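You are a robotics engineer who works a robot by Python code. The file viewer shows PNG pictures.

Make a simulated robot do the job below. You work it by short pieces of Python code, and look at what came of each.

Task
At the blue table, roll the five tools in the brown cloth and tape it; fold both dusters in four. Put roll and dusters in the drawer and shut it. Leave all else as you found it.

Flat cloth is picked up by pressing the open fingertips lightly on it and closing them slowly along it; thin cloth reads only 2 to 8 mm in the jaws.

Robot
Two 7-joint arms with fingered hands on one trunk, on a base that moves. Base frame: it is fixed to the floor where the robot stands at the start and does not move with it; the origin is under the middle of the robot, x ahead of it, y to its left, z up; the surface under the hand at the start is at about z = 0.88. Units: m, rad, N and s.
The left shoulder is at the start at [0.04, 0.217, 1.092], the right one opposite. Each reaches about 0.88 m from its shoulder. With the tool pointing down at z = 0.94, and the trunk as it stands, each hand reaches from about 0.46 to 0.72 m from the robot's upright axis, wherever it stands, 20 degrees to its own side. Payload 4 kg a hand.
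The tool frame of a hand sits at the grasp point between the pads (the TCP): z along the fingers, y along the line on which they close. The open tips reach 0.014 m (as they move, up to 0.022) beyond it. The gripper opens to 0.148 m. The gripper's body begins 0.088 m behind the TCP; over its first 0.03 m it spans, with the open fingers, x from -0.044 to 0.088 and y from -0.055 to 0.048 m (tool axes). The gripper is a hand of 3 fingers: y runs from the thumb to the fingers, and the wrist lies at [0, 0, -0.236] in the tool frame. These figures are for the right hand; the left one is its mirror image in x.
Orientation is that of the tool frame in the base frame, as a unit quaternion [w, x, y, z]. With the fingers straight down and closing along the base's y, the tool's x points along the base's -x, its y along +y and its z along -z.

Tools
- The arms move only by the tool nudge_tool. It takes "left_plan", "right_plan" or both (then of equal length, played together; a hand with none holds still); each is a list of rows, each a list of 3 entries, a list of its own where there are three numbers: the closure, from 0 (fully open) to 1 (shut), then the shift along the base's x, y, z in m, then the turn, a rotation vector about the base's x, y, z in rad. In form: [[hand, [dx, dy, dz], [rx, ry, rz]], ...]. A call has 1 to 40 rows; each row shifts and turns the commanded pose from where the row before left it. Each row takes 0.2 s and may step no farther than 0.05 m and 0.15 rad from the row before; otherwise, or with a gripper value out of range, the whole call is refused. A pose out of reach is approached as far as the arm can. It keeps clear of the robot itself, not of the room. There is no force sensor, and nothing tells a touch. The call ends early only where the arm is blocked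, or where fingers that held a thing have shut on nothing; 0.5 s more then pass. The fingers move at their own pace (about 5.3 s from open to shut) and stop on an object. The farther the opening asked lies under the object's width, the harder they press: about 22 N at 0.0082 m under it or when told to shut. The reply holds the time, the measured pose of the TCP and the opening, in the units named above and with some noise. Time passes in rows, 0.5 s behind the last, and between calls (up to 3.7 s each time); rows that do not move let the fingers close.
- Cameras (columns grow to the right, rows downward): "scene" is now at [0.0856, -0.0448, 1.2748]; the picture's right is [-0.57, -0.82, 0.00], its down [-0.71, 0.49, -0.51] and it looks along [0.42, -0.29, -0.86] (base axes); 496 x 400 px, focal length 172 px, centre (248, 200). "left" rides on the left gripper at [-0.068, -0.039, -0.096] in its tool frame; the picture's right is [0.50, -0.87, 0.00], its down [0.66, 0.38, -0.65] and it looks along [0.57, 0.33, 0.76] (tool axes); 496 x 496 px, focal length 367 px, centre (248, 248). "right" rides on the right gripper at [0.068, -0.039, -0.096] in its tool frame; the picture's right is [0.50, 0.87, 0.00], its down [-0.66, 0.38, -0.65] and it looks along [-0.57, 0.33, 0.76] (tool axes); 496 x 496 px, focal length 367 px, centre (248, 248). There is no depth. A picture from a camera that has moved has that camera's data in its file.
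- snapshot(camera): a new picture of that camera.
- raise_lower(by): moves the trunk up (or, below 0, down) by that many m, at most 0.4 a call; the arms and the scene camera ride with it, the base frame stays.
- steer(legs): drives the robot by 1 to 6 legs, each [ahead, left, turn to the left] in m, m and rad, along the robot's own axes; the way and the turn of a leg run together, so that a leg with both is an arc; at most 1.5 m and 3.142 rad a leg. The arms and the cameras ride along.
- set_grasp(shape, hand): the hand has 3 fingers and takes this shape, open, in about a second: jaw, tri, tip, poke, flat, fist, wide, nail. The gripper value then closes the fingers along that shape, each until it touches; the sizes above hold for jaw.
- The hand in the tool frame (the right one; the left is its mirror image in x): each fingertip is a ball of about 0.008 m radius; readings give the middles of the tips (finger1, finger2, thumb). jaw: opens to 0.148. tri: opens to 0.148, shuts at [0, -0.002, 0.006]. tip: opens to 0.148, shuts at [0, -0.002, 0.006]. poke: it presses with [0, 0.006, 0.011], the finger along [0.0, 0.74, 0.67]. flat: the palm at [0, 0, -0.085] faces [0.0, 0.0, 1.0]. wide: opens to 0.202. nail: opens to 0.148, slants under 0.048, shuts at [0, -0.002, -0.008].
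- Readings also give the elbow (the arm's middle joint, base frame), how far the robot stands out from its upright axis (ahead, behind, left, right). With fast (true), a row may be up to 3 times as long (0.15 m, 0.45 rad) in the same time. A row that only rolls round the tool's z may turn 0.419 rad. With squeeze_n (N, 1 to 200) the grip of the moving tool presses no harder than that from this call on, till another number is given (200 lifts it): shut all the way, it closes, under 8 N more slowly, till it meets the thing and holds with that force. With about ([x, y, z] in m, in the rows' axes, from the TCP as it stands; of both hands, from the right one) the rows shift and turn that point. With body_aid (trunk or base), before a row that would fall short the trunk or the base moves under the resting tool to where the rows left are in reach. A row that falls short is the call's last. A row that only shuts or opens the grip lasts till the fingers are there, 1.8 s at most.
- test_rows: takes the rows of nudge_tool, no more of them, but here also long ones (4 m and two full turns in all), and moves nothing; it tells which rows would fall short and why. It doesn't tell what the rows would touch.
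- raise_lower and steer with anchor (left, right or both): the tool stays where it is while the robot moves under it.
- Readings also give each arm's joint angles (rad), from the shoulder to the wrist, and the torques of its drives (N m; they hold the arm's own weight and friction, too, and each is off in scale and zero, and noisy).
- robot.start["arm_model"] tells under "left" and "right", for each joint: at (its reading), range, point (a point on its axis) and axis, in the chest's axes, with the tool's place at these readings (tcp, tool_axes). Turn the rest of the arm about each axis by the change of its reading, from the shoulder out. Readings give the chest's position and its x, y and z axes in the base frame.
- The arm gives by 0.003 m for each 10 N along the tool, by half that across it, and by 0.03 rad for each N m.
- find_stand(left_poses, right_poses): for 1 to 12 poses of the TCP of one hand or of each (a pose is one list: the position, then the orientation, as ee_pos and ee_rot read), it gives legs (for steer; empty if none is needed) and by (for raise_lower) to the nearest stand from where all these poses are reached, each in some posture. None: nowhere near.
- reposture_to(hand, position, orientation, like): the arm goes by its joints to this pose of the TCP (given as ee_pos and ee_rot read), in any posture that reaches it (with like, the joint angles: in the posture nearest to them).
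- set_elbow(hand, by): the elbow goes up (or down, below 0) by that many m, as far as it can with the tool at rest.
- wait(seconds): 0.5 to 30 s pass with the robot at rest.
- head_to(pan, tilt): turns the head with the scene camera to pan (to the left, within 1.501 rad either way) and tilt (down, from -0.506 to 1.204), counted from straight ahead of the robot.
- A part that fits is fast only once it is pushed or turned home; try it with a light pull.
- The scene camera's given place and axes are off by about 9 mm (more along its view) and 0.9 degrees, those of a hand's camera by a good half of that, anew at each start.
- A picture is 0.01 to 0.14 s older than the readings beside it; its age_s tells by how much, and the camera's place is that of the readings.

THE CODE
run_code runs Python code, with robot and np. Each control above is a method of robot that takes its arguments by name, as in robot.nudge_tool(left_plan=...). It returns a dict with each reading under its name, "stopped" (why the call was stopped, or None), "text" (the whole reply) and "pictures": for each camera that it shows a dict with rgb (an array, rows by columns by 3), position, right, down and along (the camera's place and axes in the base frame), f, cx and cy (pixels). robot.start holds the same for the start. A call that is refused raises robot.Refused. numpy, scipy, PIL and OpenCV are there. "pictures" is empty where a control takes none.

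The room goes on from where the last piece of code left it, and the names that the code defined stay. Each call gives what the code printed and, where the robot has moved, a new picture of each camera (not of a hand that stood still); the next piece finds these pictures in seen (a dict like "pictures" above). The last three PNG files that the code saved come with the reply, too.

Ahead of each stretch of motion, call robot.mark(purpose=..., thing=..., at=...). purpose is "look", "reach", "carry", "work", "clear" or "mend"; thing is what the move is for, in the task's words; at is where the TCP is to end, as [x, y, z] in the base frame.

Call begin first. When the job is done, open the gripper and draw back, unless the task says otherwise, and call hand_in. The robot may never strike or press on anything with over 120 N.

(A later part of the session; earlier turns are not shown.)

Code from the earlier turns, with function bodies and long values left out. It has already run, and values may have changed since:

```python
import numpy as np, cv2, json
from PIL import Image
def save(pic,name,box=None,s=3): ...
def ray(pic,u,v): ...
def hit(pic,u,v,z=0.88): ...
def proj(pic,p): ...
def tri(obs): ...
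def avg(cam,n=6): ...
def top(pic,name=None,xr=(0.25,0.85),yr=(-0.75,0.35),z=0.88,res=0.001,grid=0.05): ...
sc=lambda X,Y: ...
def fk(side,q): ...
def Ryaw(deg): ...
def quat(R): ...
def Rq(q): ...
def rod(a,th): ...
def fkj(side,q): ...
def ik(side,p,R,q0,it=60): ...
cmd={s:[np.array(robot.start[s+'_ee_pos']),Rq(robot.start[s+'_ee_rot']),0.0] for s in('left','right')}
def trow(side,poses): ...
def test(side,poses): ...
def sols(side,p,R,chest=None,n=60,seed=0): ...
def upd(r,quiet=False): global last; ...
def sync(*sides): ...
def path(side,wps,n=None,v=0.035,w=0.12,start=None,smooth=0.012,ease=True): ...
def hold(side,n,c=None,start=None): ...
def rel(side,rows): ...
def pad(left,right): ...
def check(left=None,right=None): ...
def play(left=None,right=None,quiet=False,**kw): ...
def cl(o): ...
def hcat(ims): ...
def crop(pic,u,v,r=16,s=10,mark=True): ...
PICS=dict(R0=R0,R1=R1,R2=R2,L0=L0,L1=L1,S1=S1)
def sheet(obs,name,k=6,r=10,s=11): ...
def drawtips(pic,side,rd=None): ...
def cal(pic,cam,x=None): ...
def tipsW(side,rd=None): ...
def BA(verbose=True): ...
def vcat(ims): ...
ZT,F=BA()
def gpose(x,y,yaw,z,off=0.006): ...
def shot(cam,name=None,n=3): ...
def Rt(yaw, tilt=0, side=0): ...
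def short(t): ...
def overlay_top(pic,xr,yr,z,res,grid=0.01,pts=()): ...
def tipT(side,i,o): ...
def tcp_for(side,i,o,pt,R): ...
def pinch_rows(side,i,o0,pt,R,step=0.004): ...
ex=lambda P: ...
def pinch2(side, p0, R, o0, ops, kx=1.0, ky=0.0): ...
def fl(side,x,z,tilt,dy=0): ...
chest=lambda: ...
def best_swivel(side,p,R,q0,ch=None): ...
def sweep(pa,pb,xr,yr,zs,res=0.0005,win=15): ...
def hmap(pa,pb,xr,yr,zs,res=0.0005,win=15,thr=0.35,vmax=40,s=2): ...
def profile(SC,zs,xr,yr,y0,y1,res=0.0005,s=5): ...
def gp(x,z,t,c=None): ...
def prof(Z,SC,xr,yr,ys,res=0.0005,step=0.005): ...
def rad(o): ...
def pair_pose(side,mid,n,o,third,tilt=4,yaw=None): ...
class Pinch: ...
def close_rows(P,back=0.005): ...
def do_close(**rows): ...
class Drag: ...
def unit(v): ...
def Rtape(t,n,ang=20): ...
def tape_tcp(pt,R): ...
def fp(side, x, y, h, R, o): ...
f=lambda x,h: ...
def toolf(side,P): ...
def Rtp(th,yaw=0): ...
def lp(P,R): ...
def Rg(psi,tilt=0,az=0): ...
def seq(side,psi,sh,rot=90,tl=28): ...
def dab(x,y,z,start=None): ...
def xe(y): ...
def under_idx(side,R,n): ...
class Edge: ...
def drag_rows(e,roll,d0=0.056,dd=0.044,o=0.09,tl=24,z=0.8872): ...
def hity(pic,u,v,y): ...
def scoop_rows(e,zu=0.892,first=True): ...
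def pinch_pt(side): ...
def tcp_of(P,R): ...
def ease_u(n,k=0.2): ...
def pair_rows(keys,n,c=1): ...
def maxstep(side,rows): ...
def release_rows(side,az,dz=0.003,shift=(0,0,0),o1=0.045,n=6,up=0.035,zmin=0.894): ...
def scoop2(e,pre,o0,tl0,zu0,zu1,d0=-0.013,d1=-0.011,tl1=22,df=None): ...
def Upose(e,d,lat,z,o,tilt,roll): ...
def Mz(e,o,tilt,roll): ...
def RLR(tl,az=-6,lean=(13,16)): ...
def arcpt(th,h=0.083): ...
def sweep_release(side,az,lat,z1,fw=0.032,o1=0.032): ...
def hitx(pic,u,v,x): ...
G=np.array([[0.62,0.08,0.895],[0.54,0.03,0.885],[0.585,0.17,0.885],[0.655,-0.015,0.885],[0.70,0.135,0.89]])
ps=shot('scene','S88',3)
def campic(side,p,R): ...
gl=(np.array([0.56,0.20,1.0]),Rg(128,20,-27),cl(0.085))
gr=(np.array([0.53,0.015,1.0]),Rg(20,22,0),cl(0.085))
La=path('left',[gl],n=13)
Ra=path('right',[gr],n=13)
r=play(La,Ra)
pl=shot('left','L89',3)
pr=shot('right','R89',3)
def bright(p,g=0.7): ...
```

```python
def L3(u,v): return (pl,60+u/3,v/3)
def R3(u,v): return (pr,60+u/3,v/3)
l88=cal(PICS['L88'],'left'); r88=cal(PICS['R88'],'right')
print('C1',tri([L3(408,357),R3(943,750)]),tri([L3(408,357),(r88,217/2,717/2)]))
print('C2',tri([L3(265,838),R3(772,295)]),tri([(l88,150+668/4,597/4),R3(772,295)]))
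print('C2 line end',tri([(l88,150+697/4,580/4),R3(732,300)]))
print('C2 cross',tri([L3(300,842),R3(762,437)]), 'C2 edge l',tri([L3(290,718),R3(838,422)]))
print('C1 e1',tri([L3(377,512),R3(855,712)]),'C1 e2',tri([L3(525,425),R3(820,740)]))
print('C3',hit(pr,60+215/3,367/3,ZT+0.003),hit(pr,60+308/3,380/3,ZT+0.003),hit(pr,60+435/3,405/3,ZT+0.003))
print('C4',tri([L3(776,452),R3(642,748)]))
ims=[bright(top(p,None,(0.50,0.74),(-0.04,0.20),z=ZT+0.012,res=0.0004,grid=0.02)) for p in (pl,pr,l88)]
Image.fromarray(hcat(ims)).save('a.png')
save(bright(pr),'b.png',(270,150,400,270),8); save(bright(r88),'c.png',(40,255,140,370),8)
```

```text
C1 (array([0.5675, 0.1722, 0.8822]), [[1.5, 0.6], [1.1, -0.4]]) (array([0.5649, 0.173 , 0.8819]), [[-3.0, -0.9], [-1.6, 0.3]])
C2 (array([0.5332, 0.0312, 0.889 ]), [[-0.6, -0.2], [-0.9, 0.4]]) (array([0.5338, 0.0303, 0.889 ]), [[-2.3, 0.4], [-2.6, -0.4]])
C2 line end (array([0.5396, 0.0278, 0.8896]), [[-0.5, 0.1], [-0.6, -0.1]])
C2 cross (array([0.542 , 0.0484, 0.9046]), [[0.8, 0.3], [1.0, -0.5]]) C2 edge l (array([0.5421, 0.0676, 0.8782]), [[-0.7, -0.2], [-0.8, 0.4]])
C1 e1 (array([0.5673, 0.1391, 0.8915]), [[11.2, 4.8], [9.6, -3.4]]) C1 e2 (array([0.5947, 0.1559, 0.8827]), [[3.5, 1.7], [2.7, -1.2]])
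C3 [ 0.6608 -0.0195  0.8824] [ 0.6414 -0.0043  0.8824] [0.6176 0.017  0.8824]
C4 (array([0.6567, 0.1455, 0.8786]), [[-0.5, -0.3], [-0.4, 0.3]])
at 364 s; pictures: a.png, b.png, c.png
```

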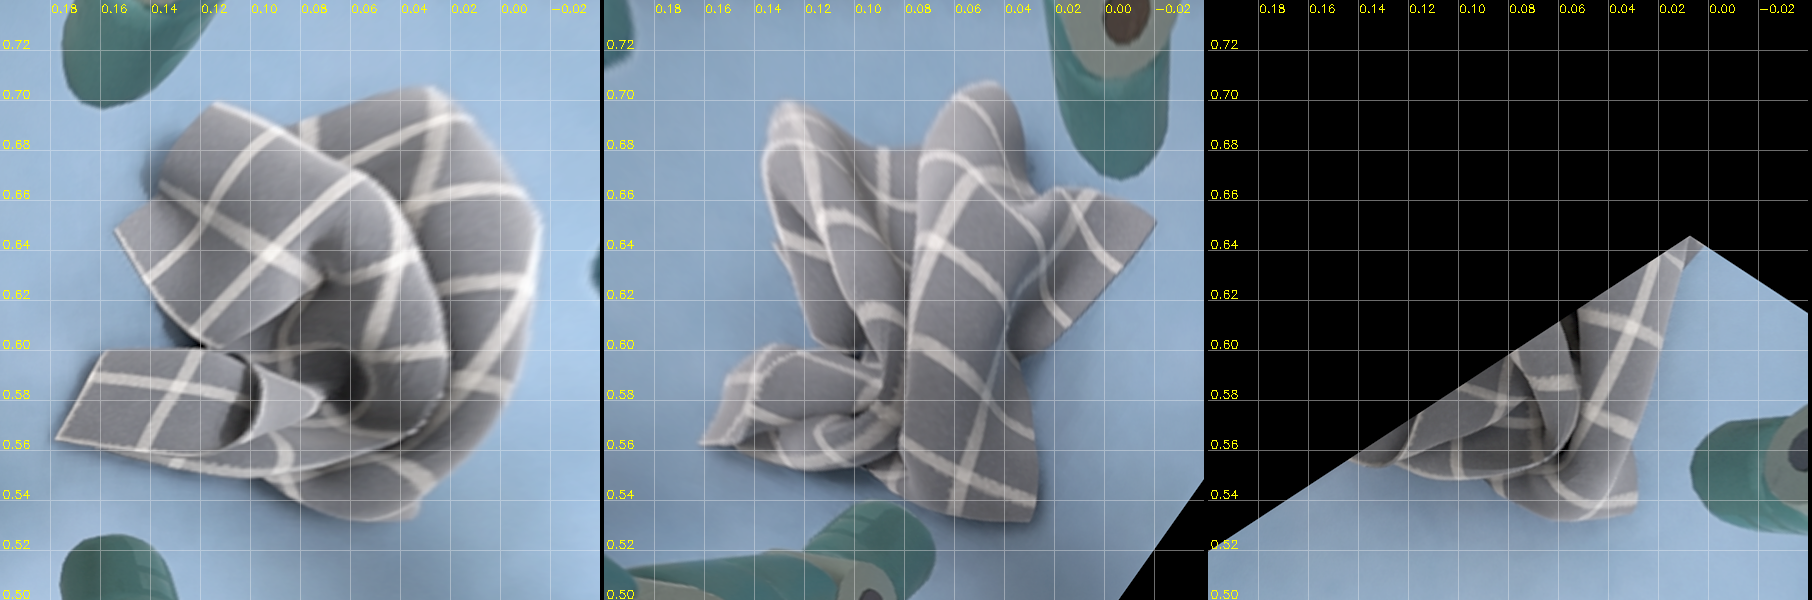

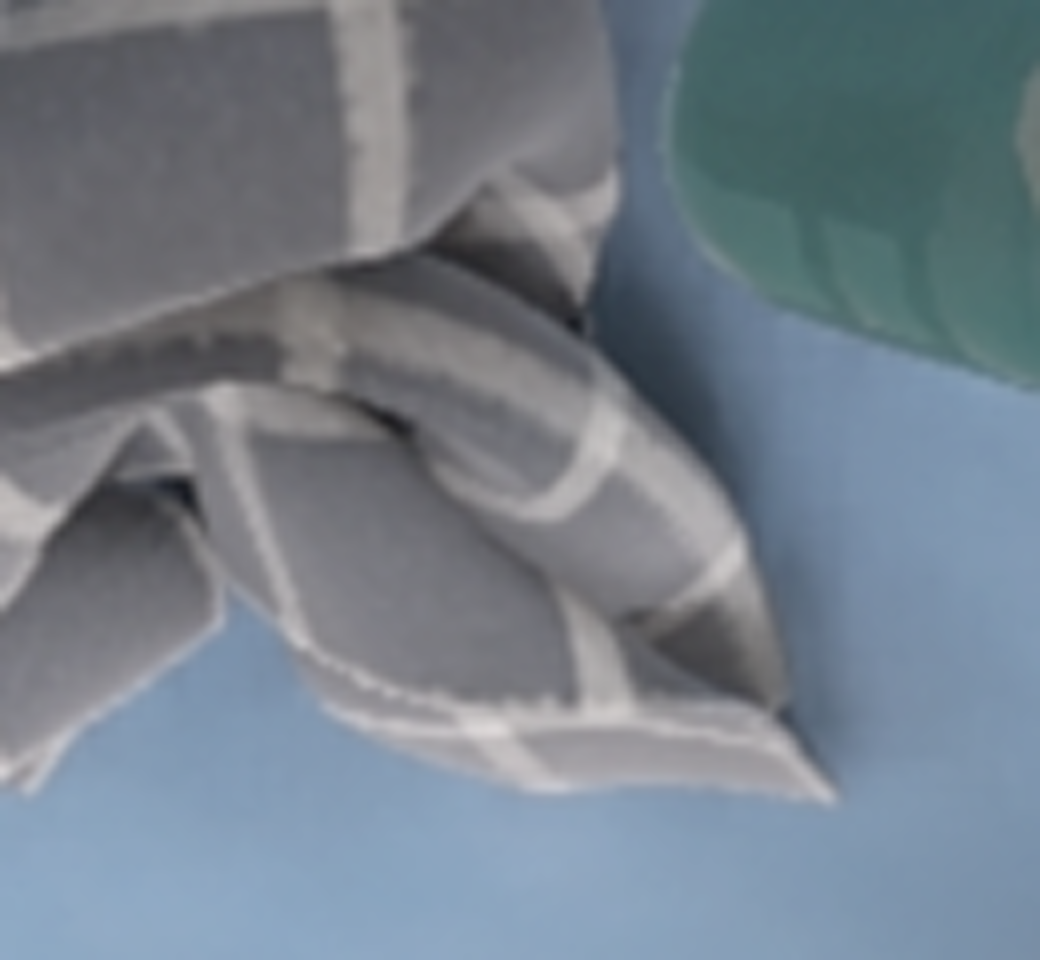

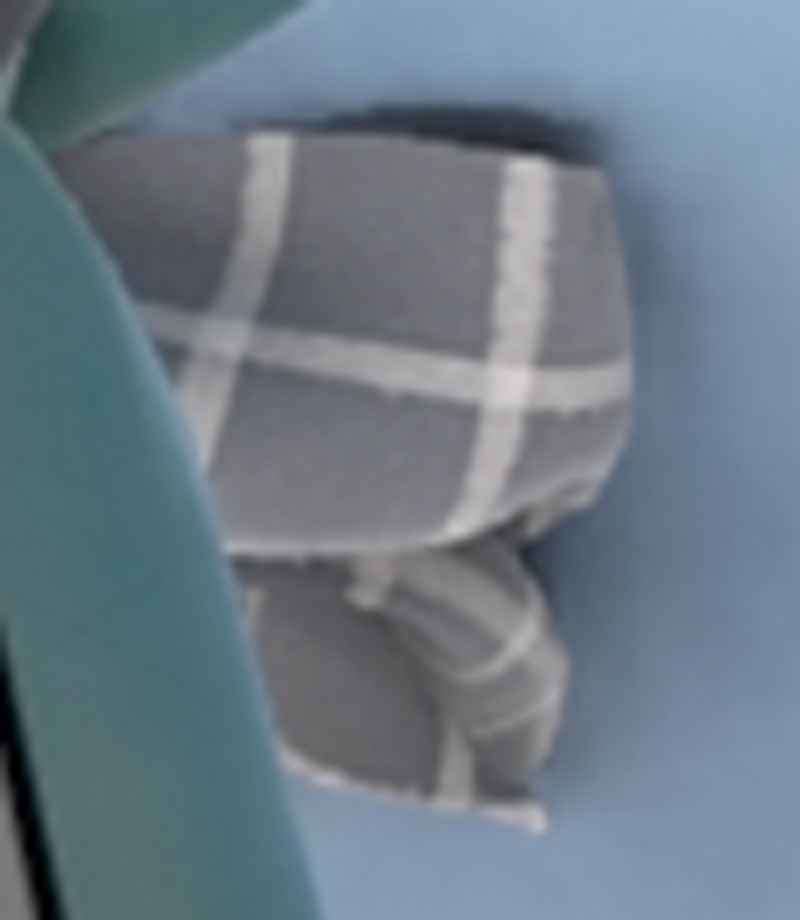

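```python
for nm,(u,v) in dict(C4=(776,452),l7=(680,503),l6=(580,570),e2=(805,510),x=(750,578),C1=(408,357),eb=(525,425),ea=(377,512),ef=(572,447)).items():
    print(nm,hit(pl,60+u/3,v/3,ZT+0.003).round(4))
def low_pose(side,P,R,o=0.0):
    T=[R@tipT(side,i,o) for i in range(3)]; i=int(np.argmin([t[2] for t in T])); return (np.array(P)-T[i],R,cl(o))
RLd=Rg(70,24,-80); RRd=Rg(10,24,-8)
P4=np.array([0.6455,0.1315,0.8872]); P1=np.array([0.5735,0.1625,0.8885])
La=path('left',[low_pose('left',P4+[-0.005,0.02,0.06],RLd),low_pose('left',P4+[0,0,0.022],RLd)],n=15,smooth=0.01)
Ra=path('right',[low_pose('right',P1+[-0.04,-0.04,0.075],RRd),low_pose('right',P1+[0,0,0.022],RRd)],n=15,smooth=0.01)
Lb=path('left',[low_pose('left',P4,RLd)],n=4,start=La[-1]); Rb=path('right',[low_pose('right',P1,RRd)],n=4,start=Ra[-1])
print(maxstep('left',La),check(La+Lb,Ra+Rb))
```

```text
C4 [0.6547 0.148  0.8824]
l7 [0.6338 0.1344 0.8824]
l6 [0.6122 0.1154 0.8824]
e2 [0.6689 0.1303 0.8824]
x [0.6606 0.1087 0.8824]
C1 [0.5666 0.1727 0.8824]
eb [0.5923 0.1569 0.8824]
ea [0.562  0.1359 0.8824]
ef [0.6038 0.1511 0.8824]
(np.float64(0.021), np.float64(0.096)) every row is in reach
left fingertips at the last pose, as now bent (base frame): [[0.639, 0.17, 0.87], [0.608, 0.096, 0.901], [0.694, 0.11, 0.901]]
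right fingertips at the last pose, as now bent (base frame): [[0.536, 0.178, 0.872], [0.615, 0.194, 0.905], [0.587, 0.112, 0.898]]
at 364 s; pictures: scene
```

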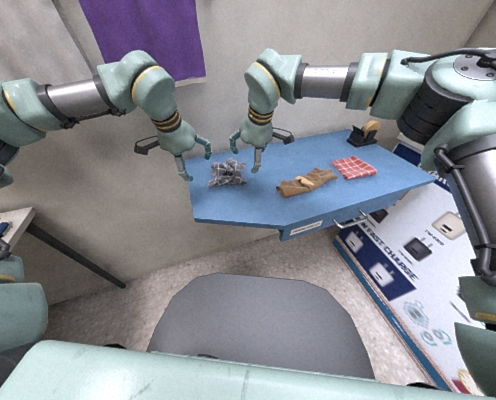

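```python
P4=np.array([0.649,0.131,0.8872]); P1=np.array([0.575,0.159,0.8885])
La=path('left',[low_pose('left',P4+[-0.005,0.03,0.065],RLd),low_pose('left',P4+[0,0,0.024],RLd)],n=17,smooth=0.01)
Ra=path('right',[low_pose('right',P1+[-0.045,-0.04,0.08],RRd),low_pose('right',P1+[0,0,0.024],RRd)],n=17,smooth=0.01)
robot.mark(purpose='reach',thing='grey duster',at=[float(x) for x in P1])
r=play(La,Ra)
pl=shot('left','L90',3); pr=shot('right','R90',3)
save(bright(pl),'a.png',None,2); save(bright(pr),'b.png',None,2)
```

```text
t=368.3 stopped: None | base [-0.0226, 0.2424, -0.468] chest [-0.015, 0.2408, 1.0919]
  left [0.65   0.1266 0.9193] err mm [ 0.2  0.4 -0.6] rot [-0.1  0.   0.3] open 0.0 q [ 1.67  0.66 -1.6   1.3  -1.8   1.44  0.33]
     tips [[0.6478, 0.1311, 0.9107], [0.6446, 0.12, 0.914], [0.6548, 0.1227, 0.9136]] tau [23.7, -0.57, 4.52, -1.19, 0.13, -0.24, -0.04]
  right [0.5788 0.1587 0.9215] err mm [-0.6  2.   0.3] rot [-0.   0.1 -0. ] open 0.0 q [ 1.82 -0.26 -1.8   1.1  -2.    1.42  1.92]
     tips [[0.5756, 0.1616, 0.9117], [0.5872, 0.1642, 0.9175], [0.5827, 0.153, 0.9158]] tau [18.91, 2.98, 6.47, -2.37, -0.36, -0.21, 0.05]
at 371 s; pictures: scene, right, left, a.png, b.png
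```

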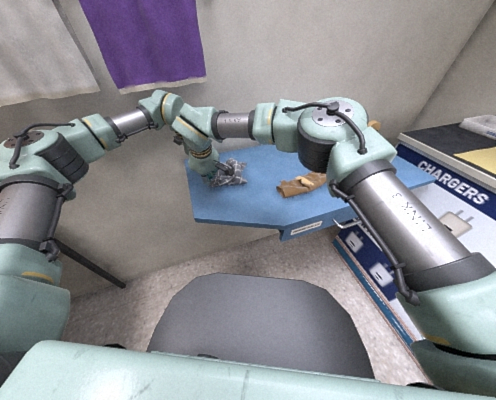

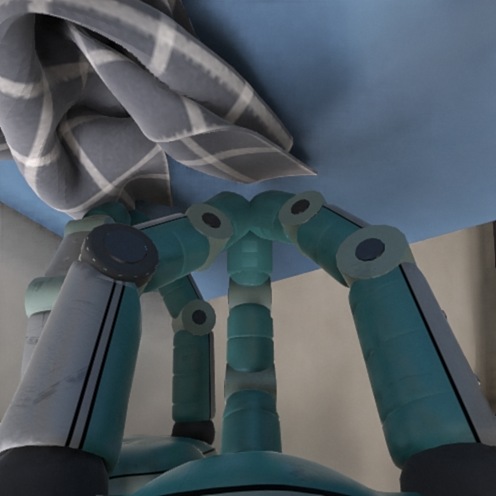

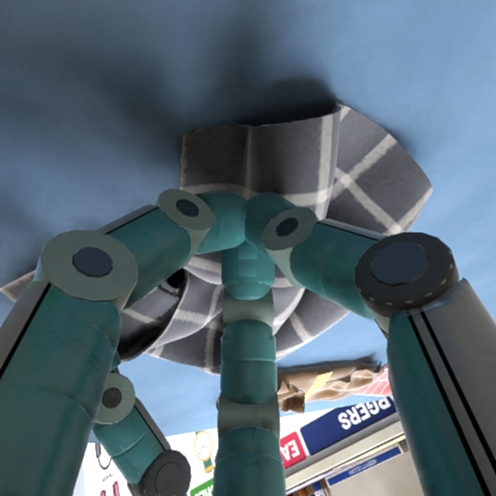

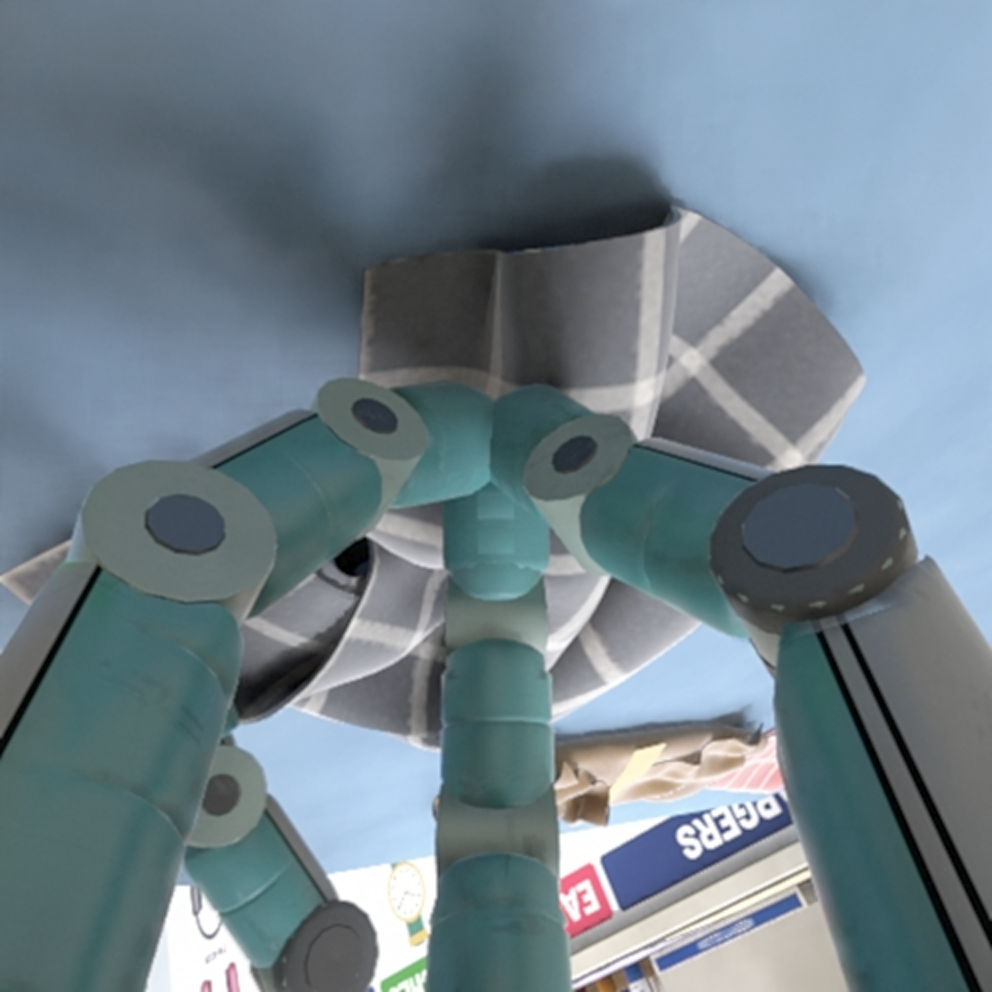

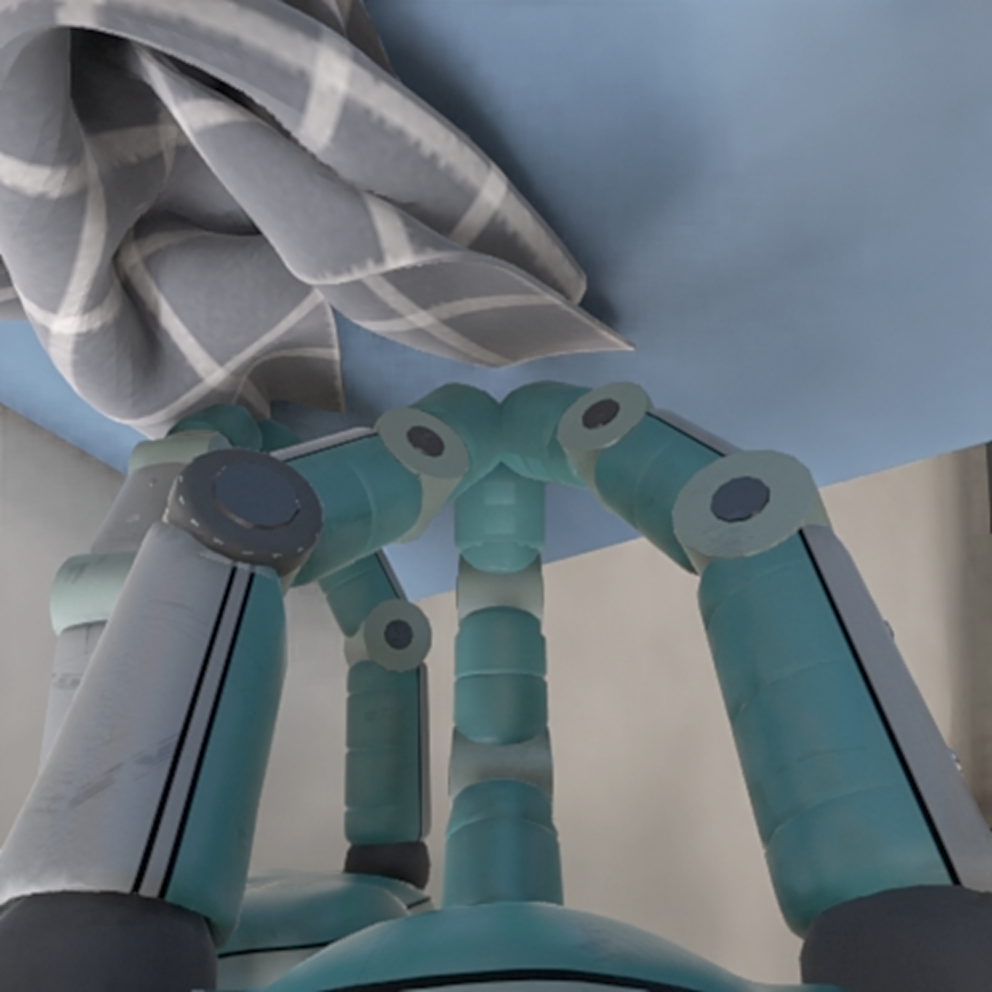

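```python
print('C1',hit(pr,635/2,348/2,ZT+0.003).round(4),'tube end',hit(pr,583/2,295/2,ZT+0.005).round(4),'C4',hit(pl,365/2,268/2,ZT+0.002).round(4))
P1=np.array([0.5745,0.159,0.8878]); P4=np.array([0.650,0.132,0.8875])
Lb=path('left',[low_pose('left',P4,RLd)],n=4); Rb=path('right',[low_pose('right',P1,RRd)],n=4)
RRd2=Rg(10,24,-15)
Rb+=path('right',[low_pose('right',(0.553,0.178,0.8872),RRd),low_pose('right',(0.51,0.172,0.8868),RRd2),low_pose('right',(0.462,0.125,0.8868),RRd2)],n=11,start=Rb[-1],smooth=0.01)
print(check(Lb,Rb).split('\n')[0])
robot.mark(purpose='work',thing='grey duster',at=[0.462,0.125,0.89])
r=play(Lb,Rb)
pl=shot('left','L91',3); pr=shot('right','R91',3); ps=shot('scene','S91',3)
save(bright(pl),'a.png',None,2); save(bright(pr),'b.png',None,2)
```

```text
C1 [0.5699 0.1742 0.8824] tube end [0.5671 0.1571 0.8844] C4 [0.6554 0.1457 0.8814]
every row is in reach
t=376.3 stopped: None | base [-0.0226, 0.2424, -0.468] chest [-0.0157, 0.2407, 1.092]
  left [0.651  0.1284 0.8969] err mm [0.2 1.2 0.7] rot [-0.1  0.   0.3] open 0.0 q [ 1.63  0.66 -1.6   1.3  -1.81  1.4   0.34]
     tips [[0.6488, 0.1329, 0.8883], [0.6442, 0.1217, 0.8921], [0.6555, 0.1248, 0.8929]] tau [22.92, 0.01, 3.79, -1.19, 0.09, -0.07, 0.05]
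  right [0.4651 0.1245 0.897 ] err mm [-1.4  1.4  1.5] rot [-0.2  0.1  0. ] open 0.0 q [ 1.88 -0.04 -1.85  1.73 -2.17  1.47  2.33]
     tips [[0.4621, 0.1269, 0.8889], [0.472, 0.1297, 0.8931], [0.4687, 0.1184, 0.8921]] tau [17.13, 2.8, 6.63, -1.74, 0.06, 0.17, -0.02]
at 376 s; pictures: scene, right, left, a.png, b.png
```

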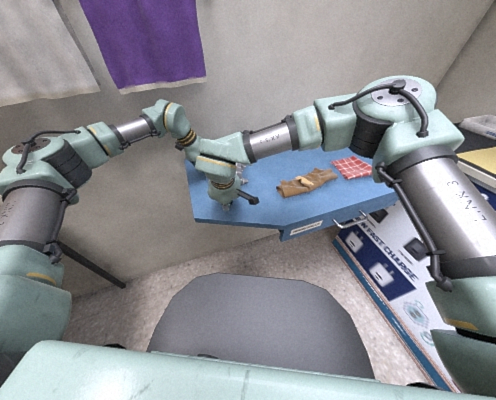

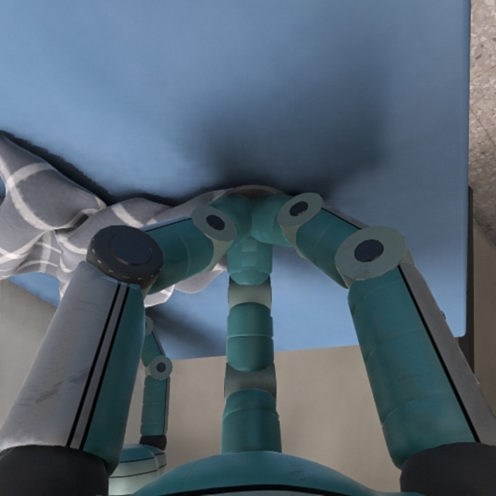

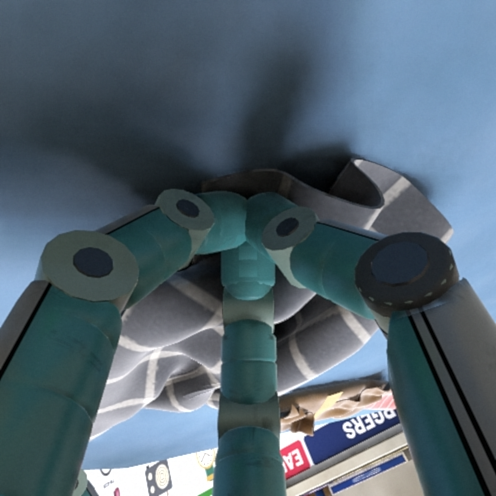

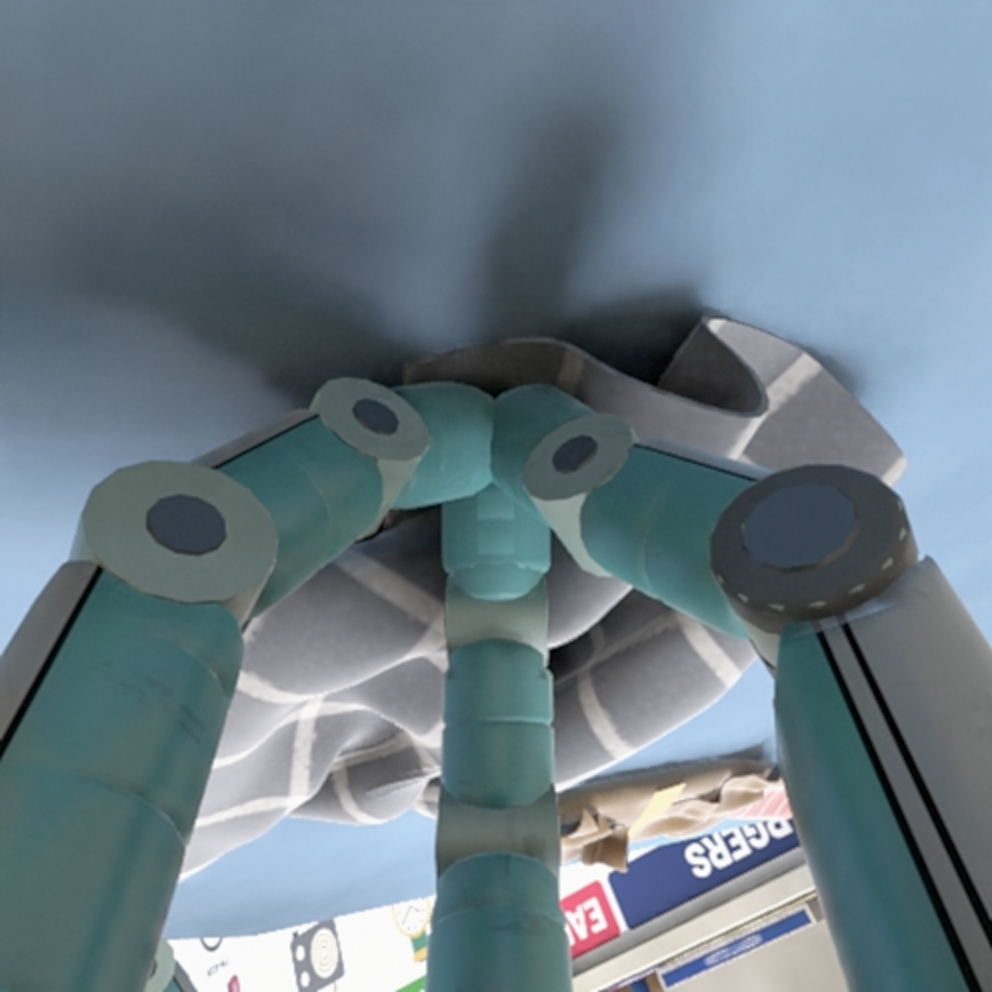

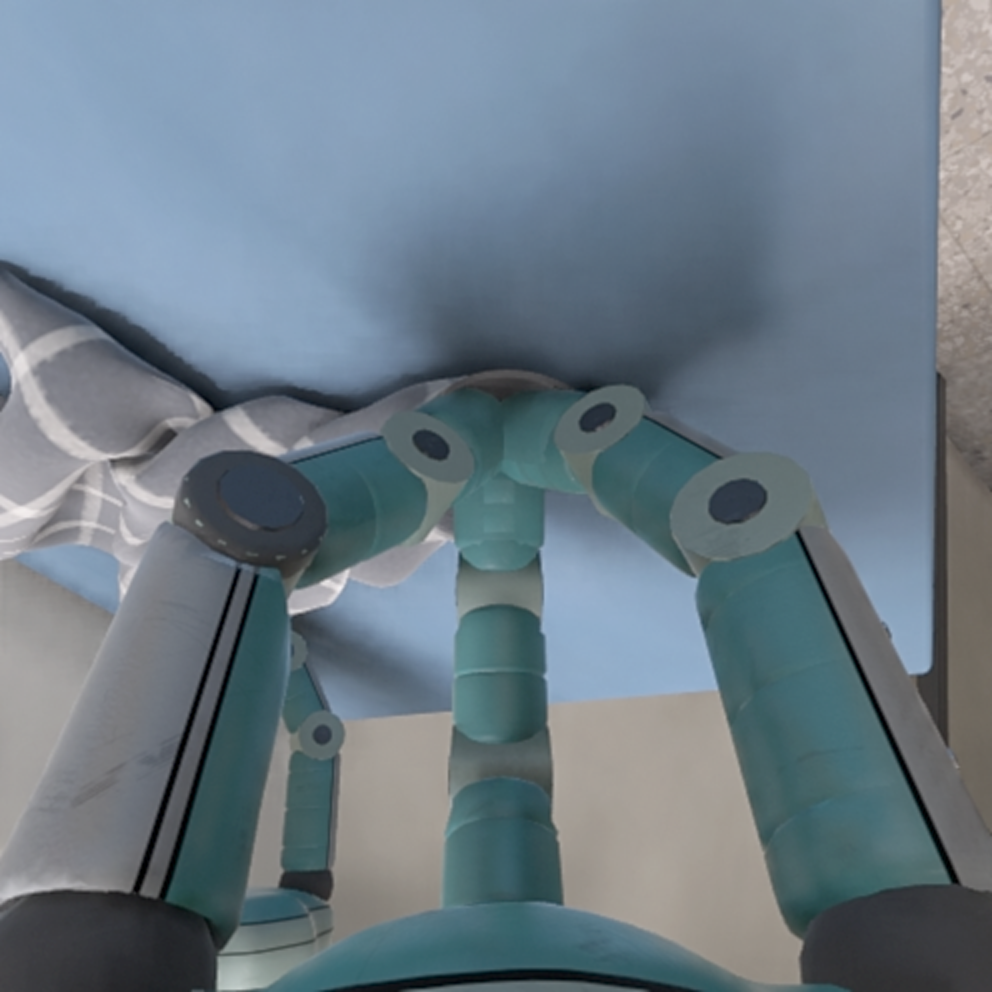

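```python
Ea=hit(pr,940/2,0,ZT); Eb=hit(pr,932/2,660/2,ZT); print(Ea,Eb)
TT=unit(np.r_[(Eb-Ea)[:2],0]); NN=np.array([TT[1],-TT[0],0]); AZ=np.degrees(np.arctan2(NN[1],NN[0])); 
P0=np.r_[(Ea+TT*np.dot(np.array([0.319,-0.004,0])-np.r_[Ea[:2],0],TT))[:2],0]; print(TT,AZ,P0,np.dot(Eb-P0,TT))
def cp(s,d,z): return P0+TT*s+NN*d+[0,0,z]
def sd(P): P=np.array(P); return np.array([np.dot(P-P0,TT),np.dot(P-P0,NN),P[2]]).round(4)
zc=0.8868
La=path('left',[low_pose('left',(0.615,0.185,zc),Rg(85,24,-65)),low_pose('left',(0.52,0.2,zc),Rg(105,24,-45)),low_pose('left',cp(0.222,0.009,zc),Rg(150+AZ,24,AZ))],n=17,smooth=0.015)
Ra=path('right',[low_pose('right',cp(0.05,0.009,zc),Rg(30+AZ,24,AZ))],n=17)
print(maxstep('left',La),check(La,Ra).split('\n')[0],[round(np.linalg.norm(a[0]-b[0]),3) for a,b in zip(La,Ra)])
```

```text
[0.3822 0.1116 0.8794] [0.4449 0.2314 0.8794]
[0.4635 0.8861 0.    ] -27.615585498639728 [ 0.3211 -0.0051  0.    ] 0.26696250881100886
(np.float64(0.019), np.float64(0.067)) every row is in reach [np.float64(0.184), np.float64(0.185), np.float64(0.186), np.float64(0.19), np.float64(0.195), np.float64(0.196), np.float64(0.194), np.float64(0.191), np.float64(0.188), np.float64(0.187), np.float64(0.185), np.float64(0.181), np.float64(0.178), np.float64(0.175), np.float64(0.173), np.float64(0.172), np.float64(0.172)]
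at 376 s; pictures: scene
```

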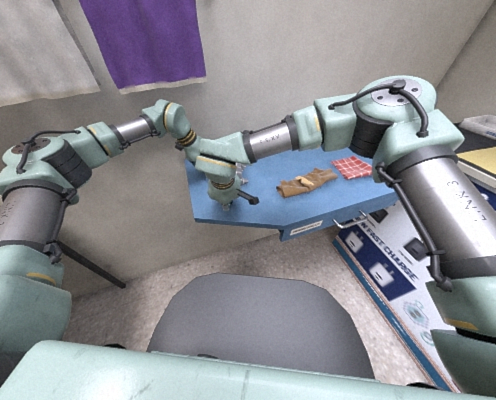

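```python
robot.mark(purpose='work',thing='grey duster',at=[float(x) for x in cp(0.05,0.009,0.89)])
r=play(La,Ra)
EL=Edge('left',150+AZ,AZ,cp(0.222,0,0)); ER=Edge('right',30+AZ,AZ,cp(0.05,0,0))
La=path('left',[(cmd['left'][0]+[0,0,0.02],None,1),EL.U(-0.03,0.905,0.07,24)],n=7,smooth=0.004)
Ra=path('right',[(cmd['right'][0]+[0,0,0.02],None,1),ER.U(-0.03,0.905,0.07,24)],n=7,smooth=0.004)
robot.mark(purpose='reach',thing='grey duster',at=[float(x) for x in Ra[-1][0]])
r=play(La,Ra)
pl=shot('left','L92',3); pr=shot('right','R92',3); ps=shot('scene','S92',3)
save(bright(pl),'a.png',None,2); save(bright(pr),'b.png',None,2); save(bright(ps),'c.png',(170,130,330,260),6)
```

```text
t=380.0 stopped: None | base [-0.0226, 0.2424, -0.468] chest [-0.0167, 0.2403, 1.0931]
  left [0.4369 0.186  0.8967] err mm [0.6 0.8 1.2] rot [-0.5 -0.3 -0.1] open 0.0 q [ 1.69  0.73 -1.64  2.41 -2.53  1.88  2.12]
     tips [[0.4337, 0.1866, 0.889], [0.4385, 0.1773, 0.8923], [0.4433, 0.1876, 0.8911]] tau [15.24, -1.08, 3.48, -0.94, 0.14, 0.01, -0.06]
  right [0.3554 0.0346 0.897 ] err mm [-1.2  1.8  1.5] rot [-0.3  0.  -0.1] open 0.0 q [ 1.95  0.21 -1.9   2.2  -2.28  1.59  2.61]
     tips [[0.3527, 0.0371, 0.8888], [0.3629, 0.0386, 0.8929], [0.3581, 0.0279, 0.8923]] tau [15.87, 0.61, 5.99, -1.7, 0.2, 0.22, -0.04]
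t=381.9 stopped: None | base [-0.0226, 0.2424, -0.468] chest [-0.0167, 0.2403, 1.0918]
  left [0.4299 0.1888 0.9276] err mm [-0.2  0.4 -0.4] rot [-0.3 -0.1 -0.2] open 0.0698 q [ 1.78  0.73 -1.6   2.42 -2.43  1.91  2.11]
     tips [[0.3983, 0.2063, 0.9046], [0.4316, 0.1463, 0.9307], [0.4677, 0.2112, 0.931]] tau [17.7, -2.09, 3.42, -2.83, -0.26, -0.08, -0.1]
  right [0.3491 0.038  0.9281] err mm [-1.3  2.   0.1] rot [-0.3  0.1  0. ] open 0.0691 q [ 2.02  0.22 -1.86  2.21 -2.19  1.6   2.58]
     tips [[0.3168, 0.055, 0.9055], [0.386, 0.0604, 0.9306], [0.3517, -0.0049, 0.9319]] tau [16.25, 1.83, 6.78, -2.01, -0.21, 0.13, -0.04]
at 382 s; pictures: scene, right, left, a.png, b.png, c.png
```

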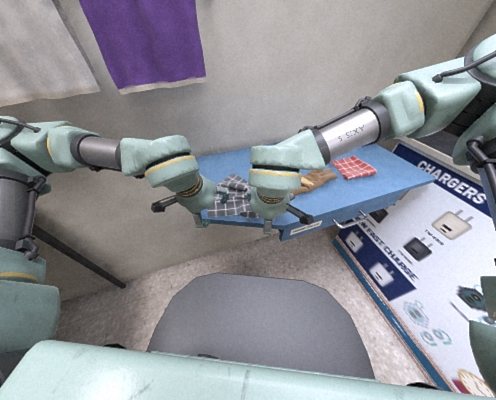

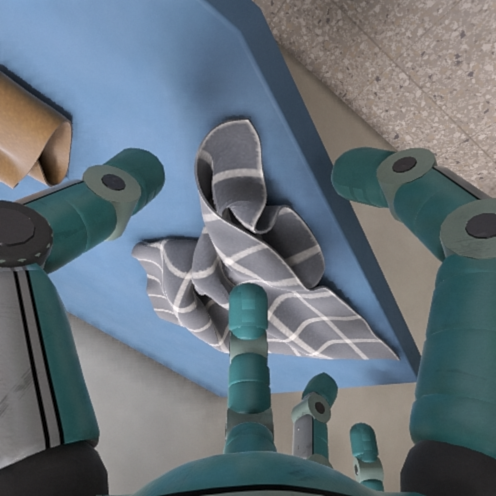

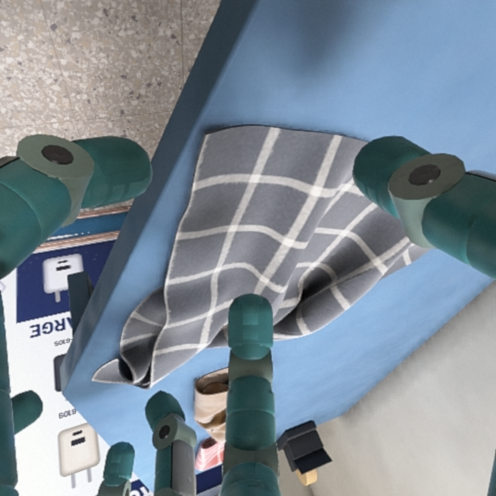

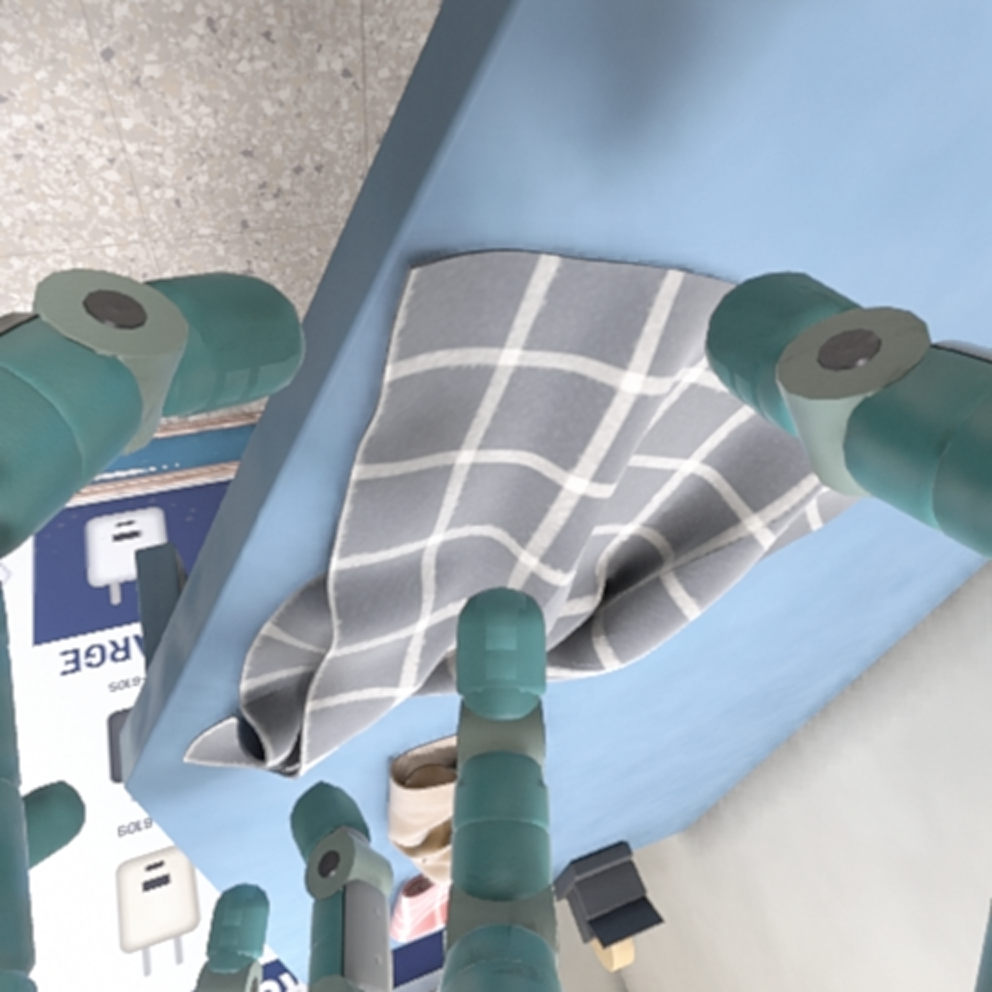

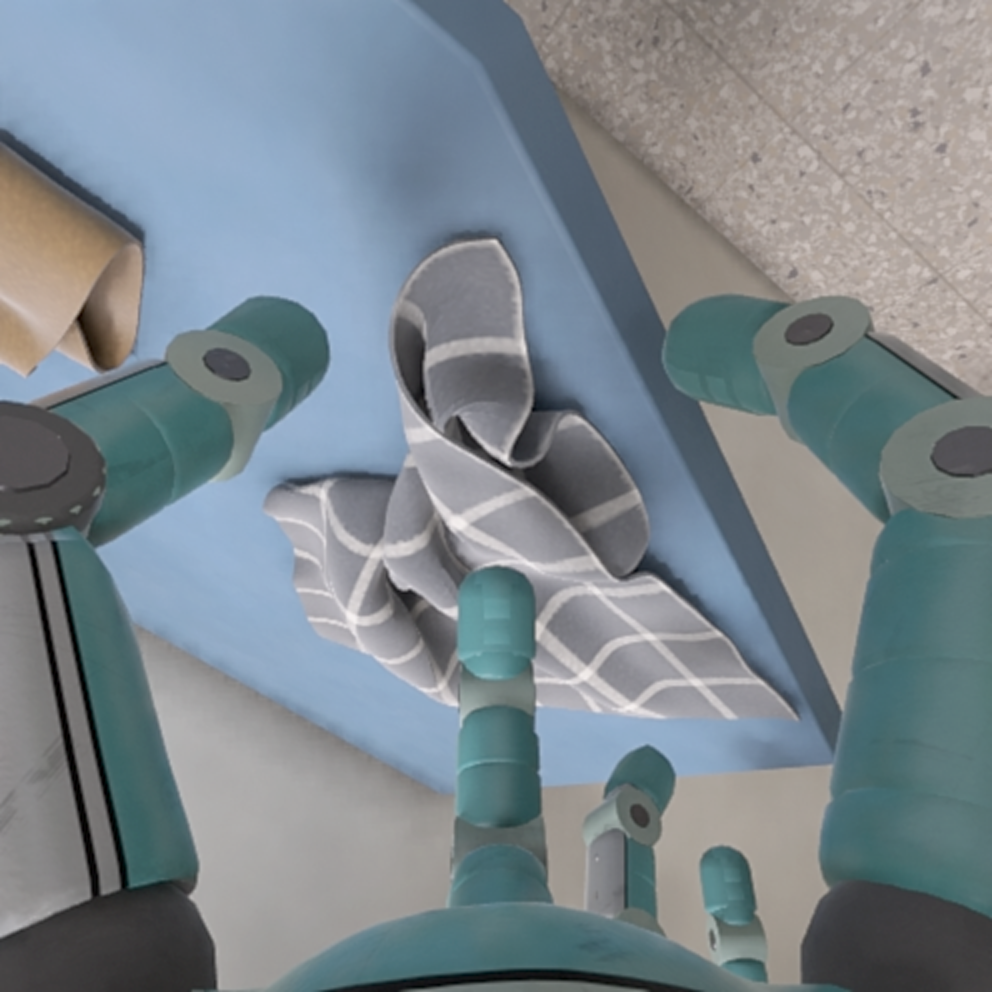

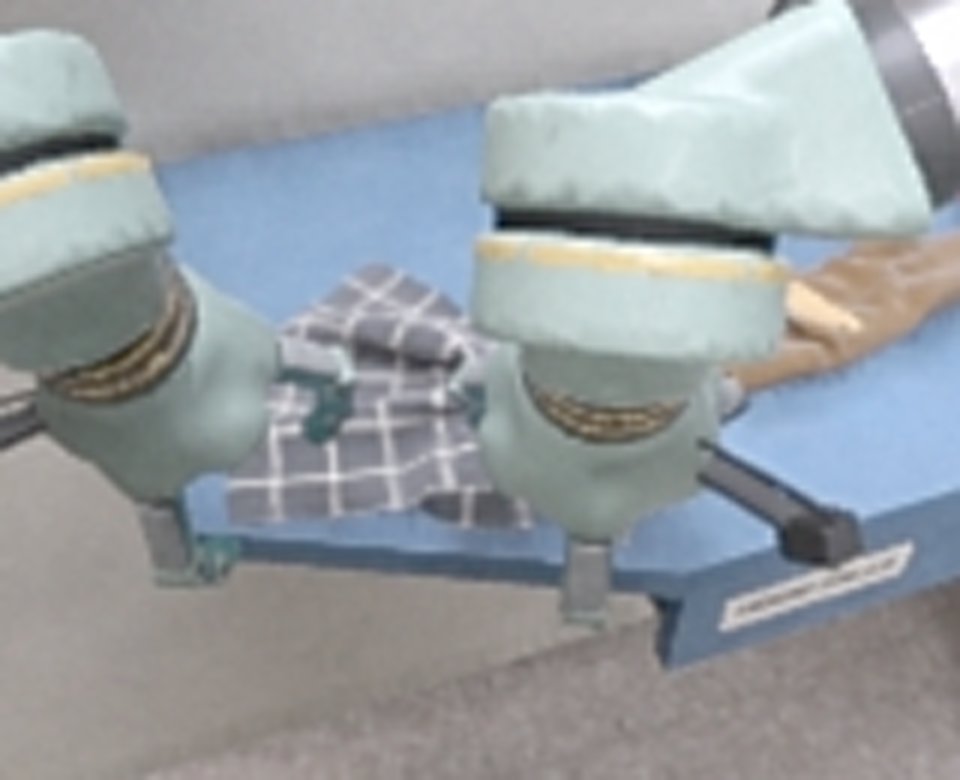

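```python
save(bright(pl),'a.png',(80,270,230,400),7); save(bright(pr),'b.png',(180,105,340,305),6)
for nm,a,b in [('C4',(412,267),(797,718)),('l7',(385,375),(755,682)),('l6',(355,470),(715,635)),('l5',(332,565),(650,578)),('l4',(332,655),(590,562)),('l3',(308,707),(525,492)),('l2',(303,768),(415,432)),('C1',(185,760),(497,238)),('x3',(408,692),(455,522)),('x4',(420,635),(525,568))]:
    p,e=tri([(pl,a[0]/2,a[1]/2),(pr,b[0]/2,b[1]/2)]); print(nm,sd(p),e)
print('edge L',sd(hit(pl,520/2,0,ZT)),sd(hit(pl,400/2,235/2,ZT)),sd(hit(pl,128/2,788/2,ZT)),'R',sd(hit(pr,478/2,62/2,ZT)),sd(hit(pr,832/2,765/2,ZT)))
print('left hem',[sd(hit(pl,u/2,v/2,ZT+0.003)) for u,v in [(412,267),(550,257),(678,270),(510,357),(630,382)]])
```

```text
C4 [0.2292 0.0024 0.881 ] [[2.1, 1.3], [1.2, -0.5]]
l7 [0.2039 0.0089 0.8817] [[3.3, 1.9], [2.2, -1.0]]
l6 [0.1755 0.0137 0.8819] [[2.2, 1.2], [1.7, -0.8]]
l5 [0.1413 0.0212 0.8844] [[2.5, 1.5], [2.3, -1.3]]
l4 [0.1174 0.0269 0.8971] [[1.0, 0.7], [1.0, -0.7]]
l3 [0.0875 0.031  0.8975] [[1.2, 0.8], [1.4, -1.0]]
l2 [0.0565 0.0402 0.9047] [[2.3, 1.9], [3.5, -2.6]]
C1 [0.0292 0.0104 0.8835] [[0.5, 0.3], [0.9, -0.5]]
x3 [0.0961 0.0607 0.8989] [[-0.4, -0.4], [-0.5, 0.4]]
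x4 [0.1229 0.0533 0.8947] [[0.1, 0.1], [0.1, -0.1]]
edge L [ 0.2752 -0.0023  0.8794] [ 0.2339 -0.0029  0.8794] [ 0.0026 -0.0025  0.8794] R [ 0.0005 -0.0009  0.8794] [0.269  0.0006 0.8794]
left hem [array([0.2301, 0.0006, 0.8824]), array([0.2411, 0.0268, 0.8824]), array([0.2484, 0.0589, 0.8824]), array([0.2167, 0.0325, 0.8824]), array([0.2182, 0.07  , 0.8824])]
at 382 s; pictures: a.png, b.png
```

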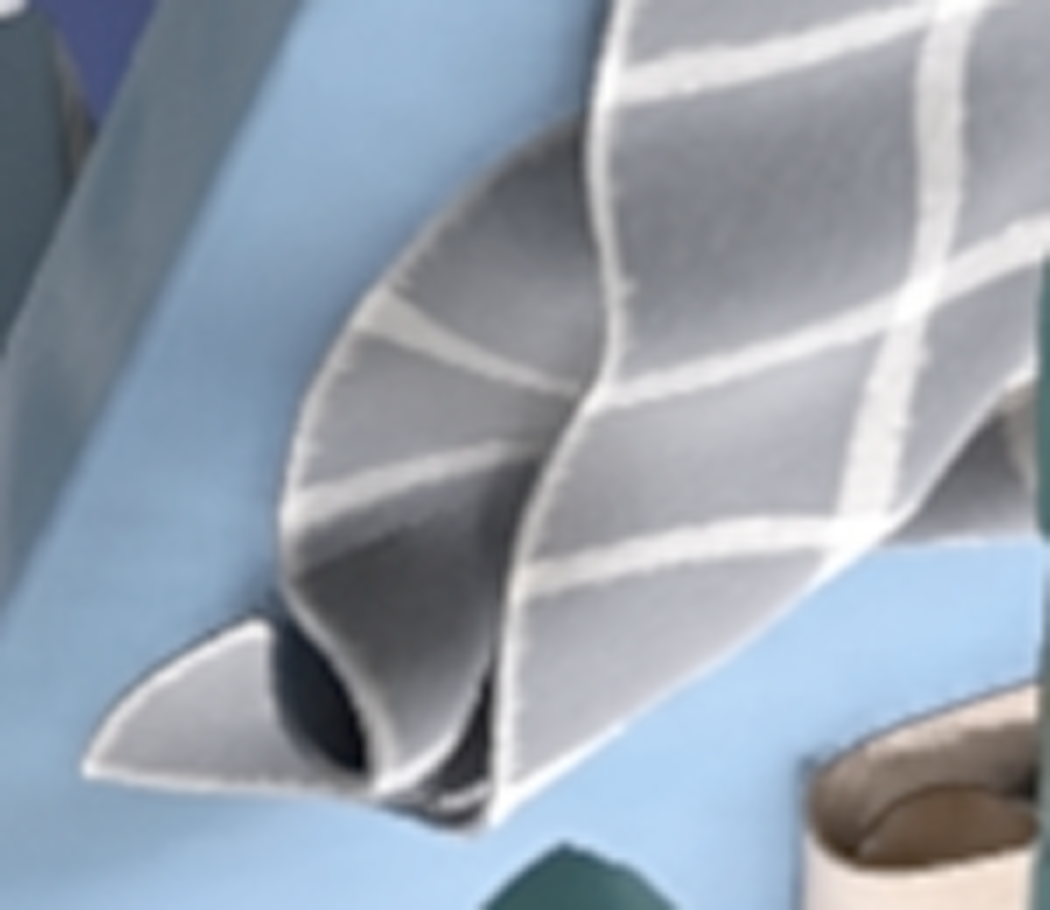

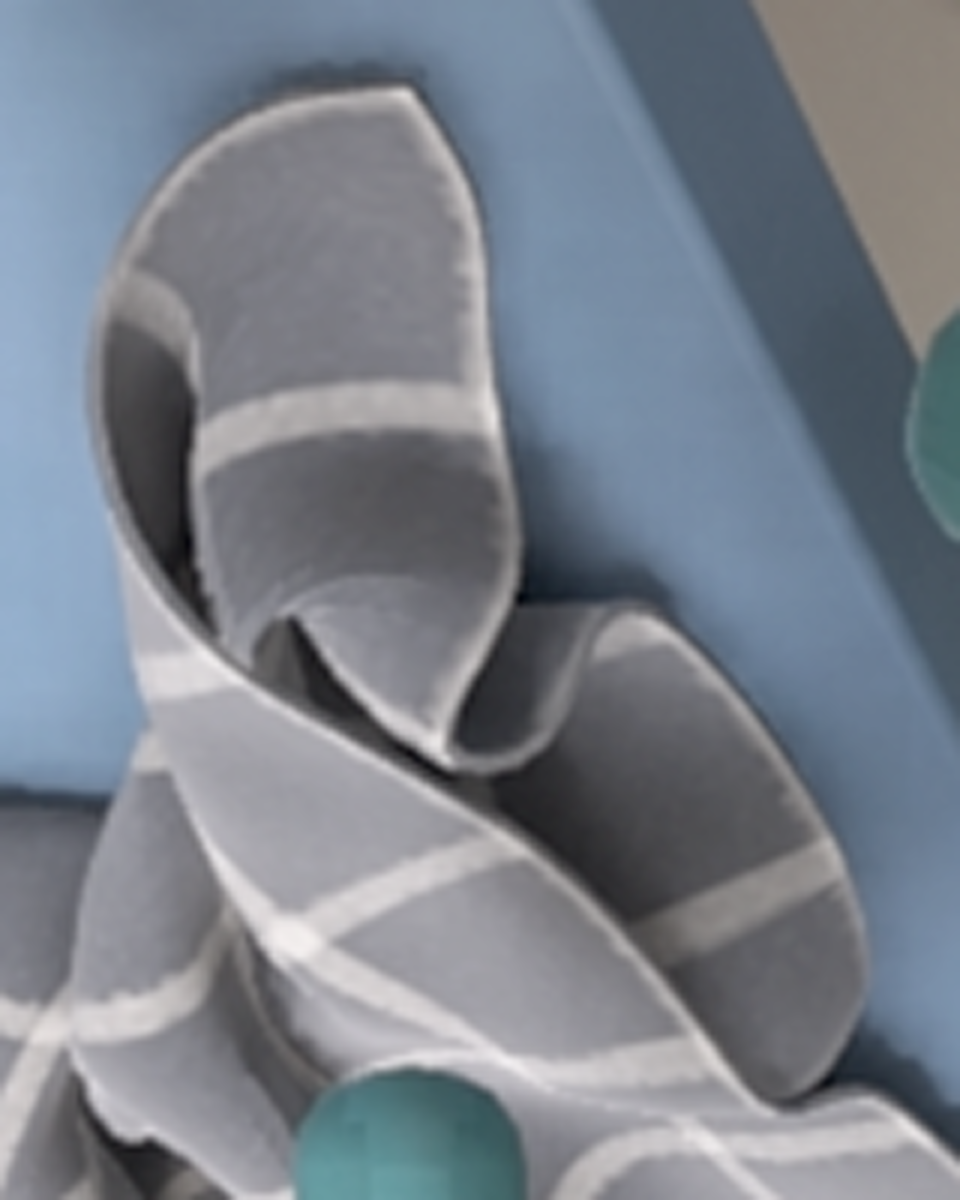

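```python
EL=Edge('left',150+AZ,AZ,cp(0.217,-0.002,0))
o=0.07; dz=0.866*rad(o)*np.sin(np.radians(2))
a=EL.M(0.043,0.8872+dz+0.015,o,22,2); b=EL.M(0.043,0.8872+dz,o,22,2); c=EL.M(0.014,0.8872+dz,o,20,2)
Ld=path('left',[a,b],n=5,smooth=0.003); Ld+=path('left',[c],n=5,start=Ld[-1])
pre=[(-0.05,0.866,0.078,21.5),(-0.052,0.859,0.088,25),(-0.044,0.853,0.093,28.5),(-0.033,0.851,0.093,30.5),(-0.022,0.851,0.09,32),(-0.014,0.853,0.085,32)]
Ls=scoop2(EL,pre,0.085,32,0.893,0.896,d0=-0.0135,d1=-0.011)
print(EL.tips(b).tolist(),[EL.tips(x)[:2].tolist() for x in Ls[:7]]); print(check(Ld+Ls))
```

```text
[[-0.0168, 0.8644], [0.043, 0.8872], [0.043, 0.8898]] [[[-0.05, 0.866], [0.0156, 0.8918]], [[-0.052, 0.859], [0.0187, 0.892]], [[-0.044, 0.853], [0.0278, 0.892]], [[-0.033, 0.851], [0.0374, 0.8925]], [[-0.022, 0.851], [0.0454, 0.8931]], [[-0.014, 0.853], [0.0502, 0.8931]], [[-0.0133, 0.8556], [0.0482, 0.893]]]
every row is in reach
left fingertips at the last pose, as now bent (base frame): [[0.384, 0.208, 0.878], [0.419, 0.147, 0.902], [0.454, 0.213, 0.902]]
at 382 s; pictures: scene
```

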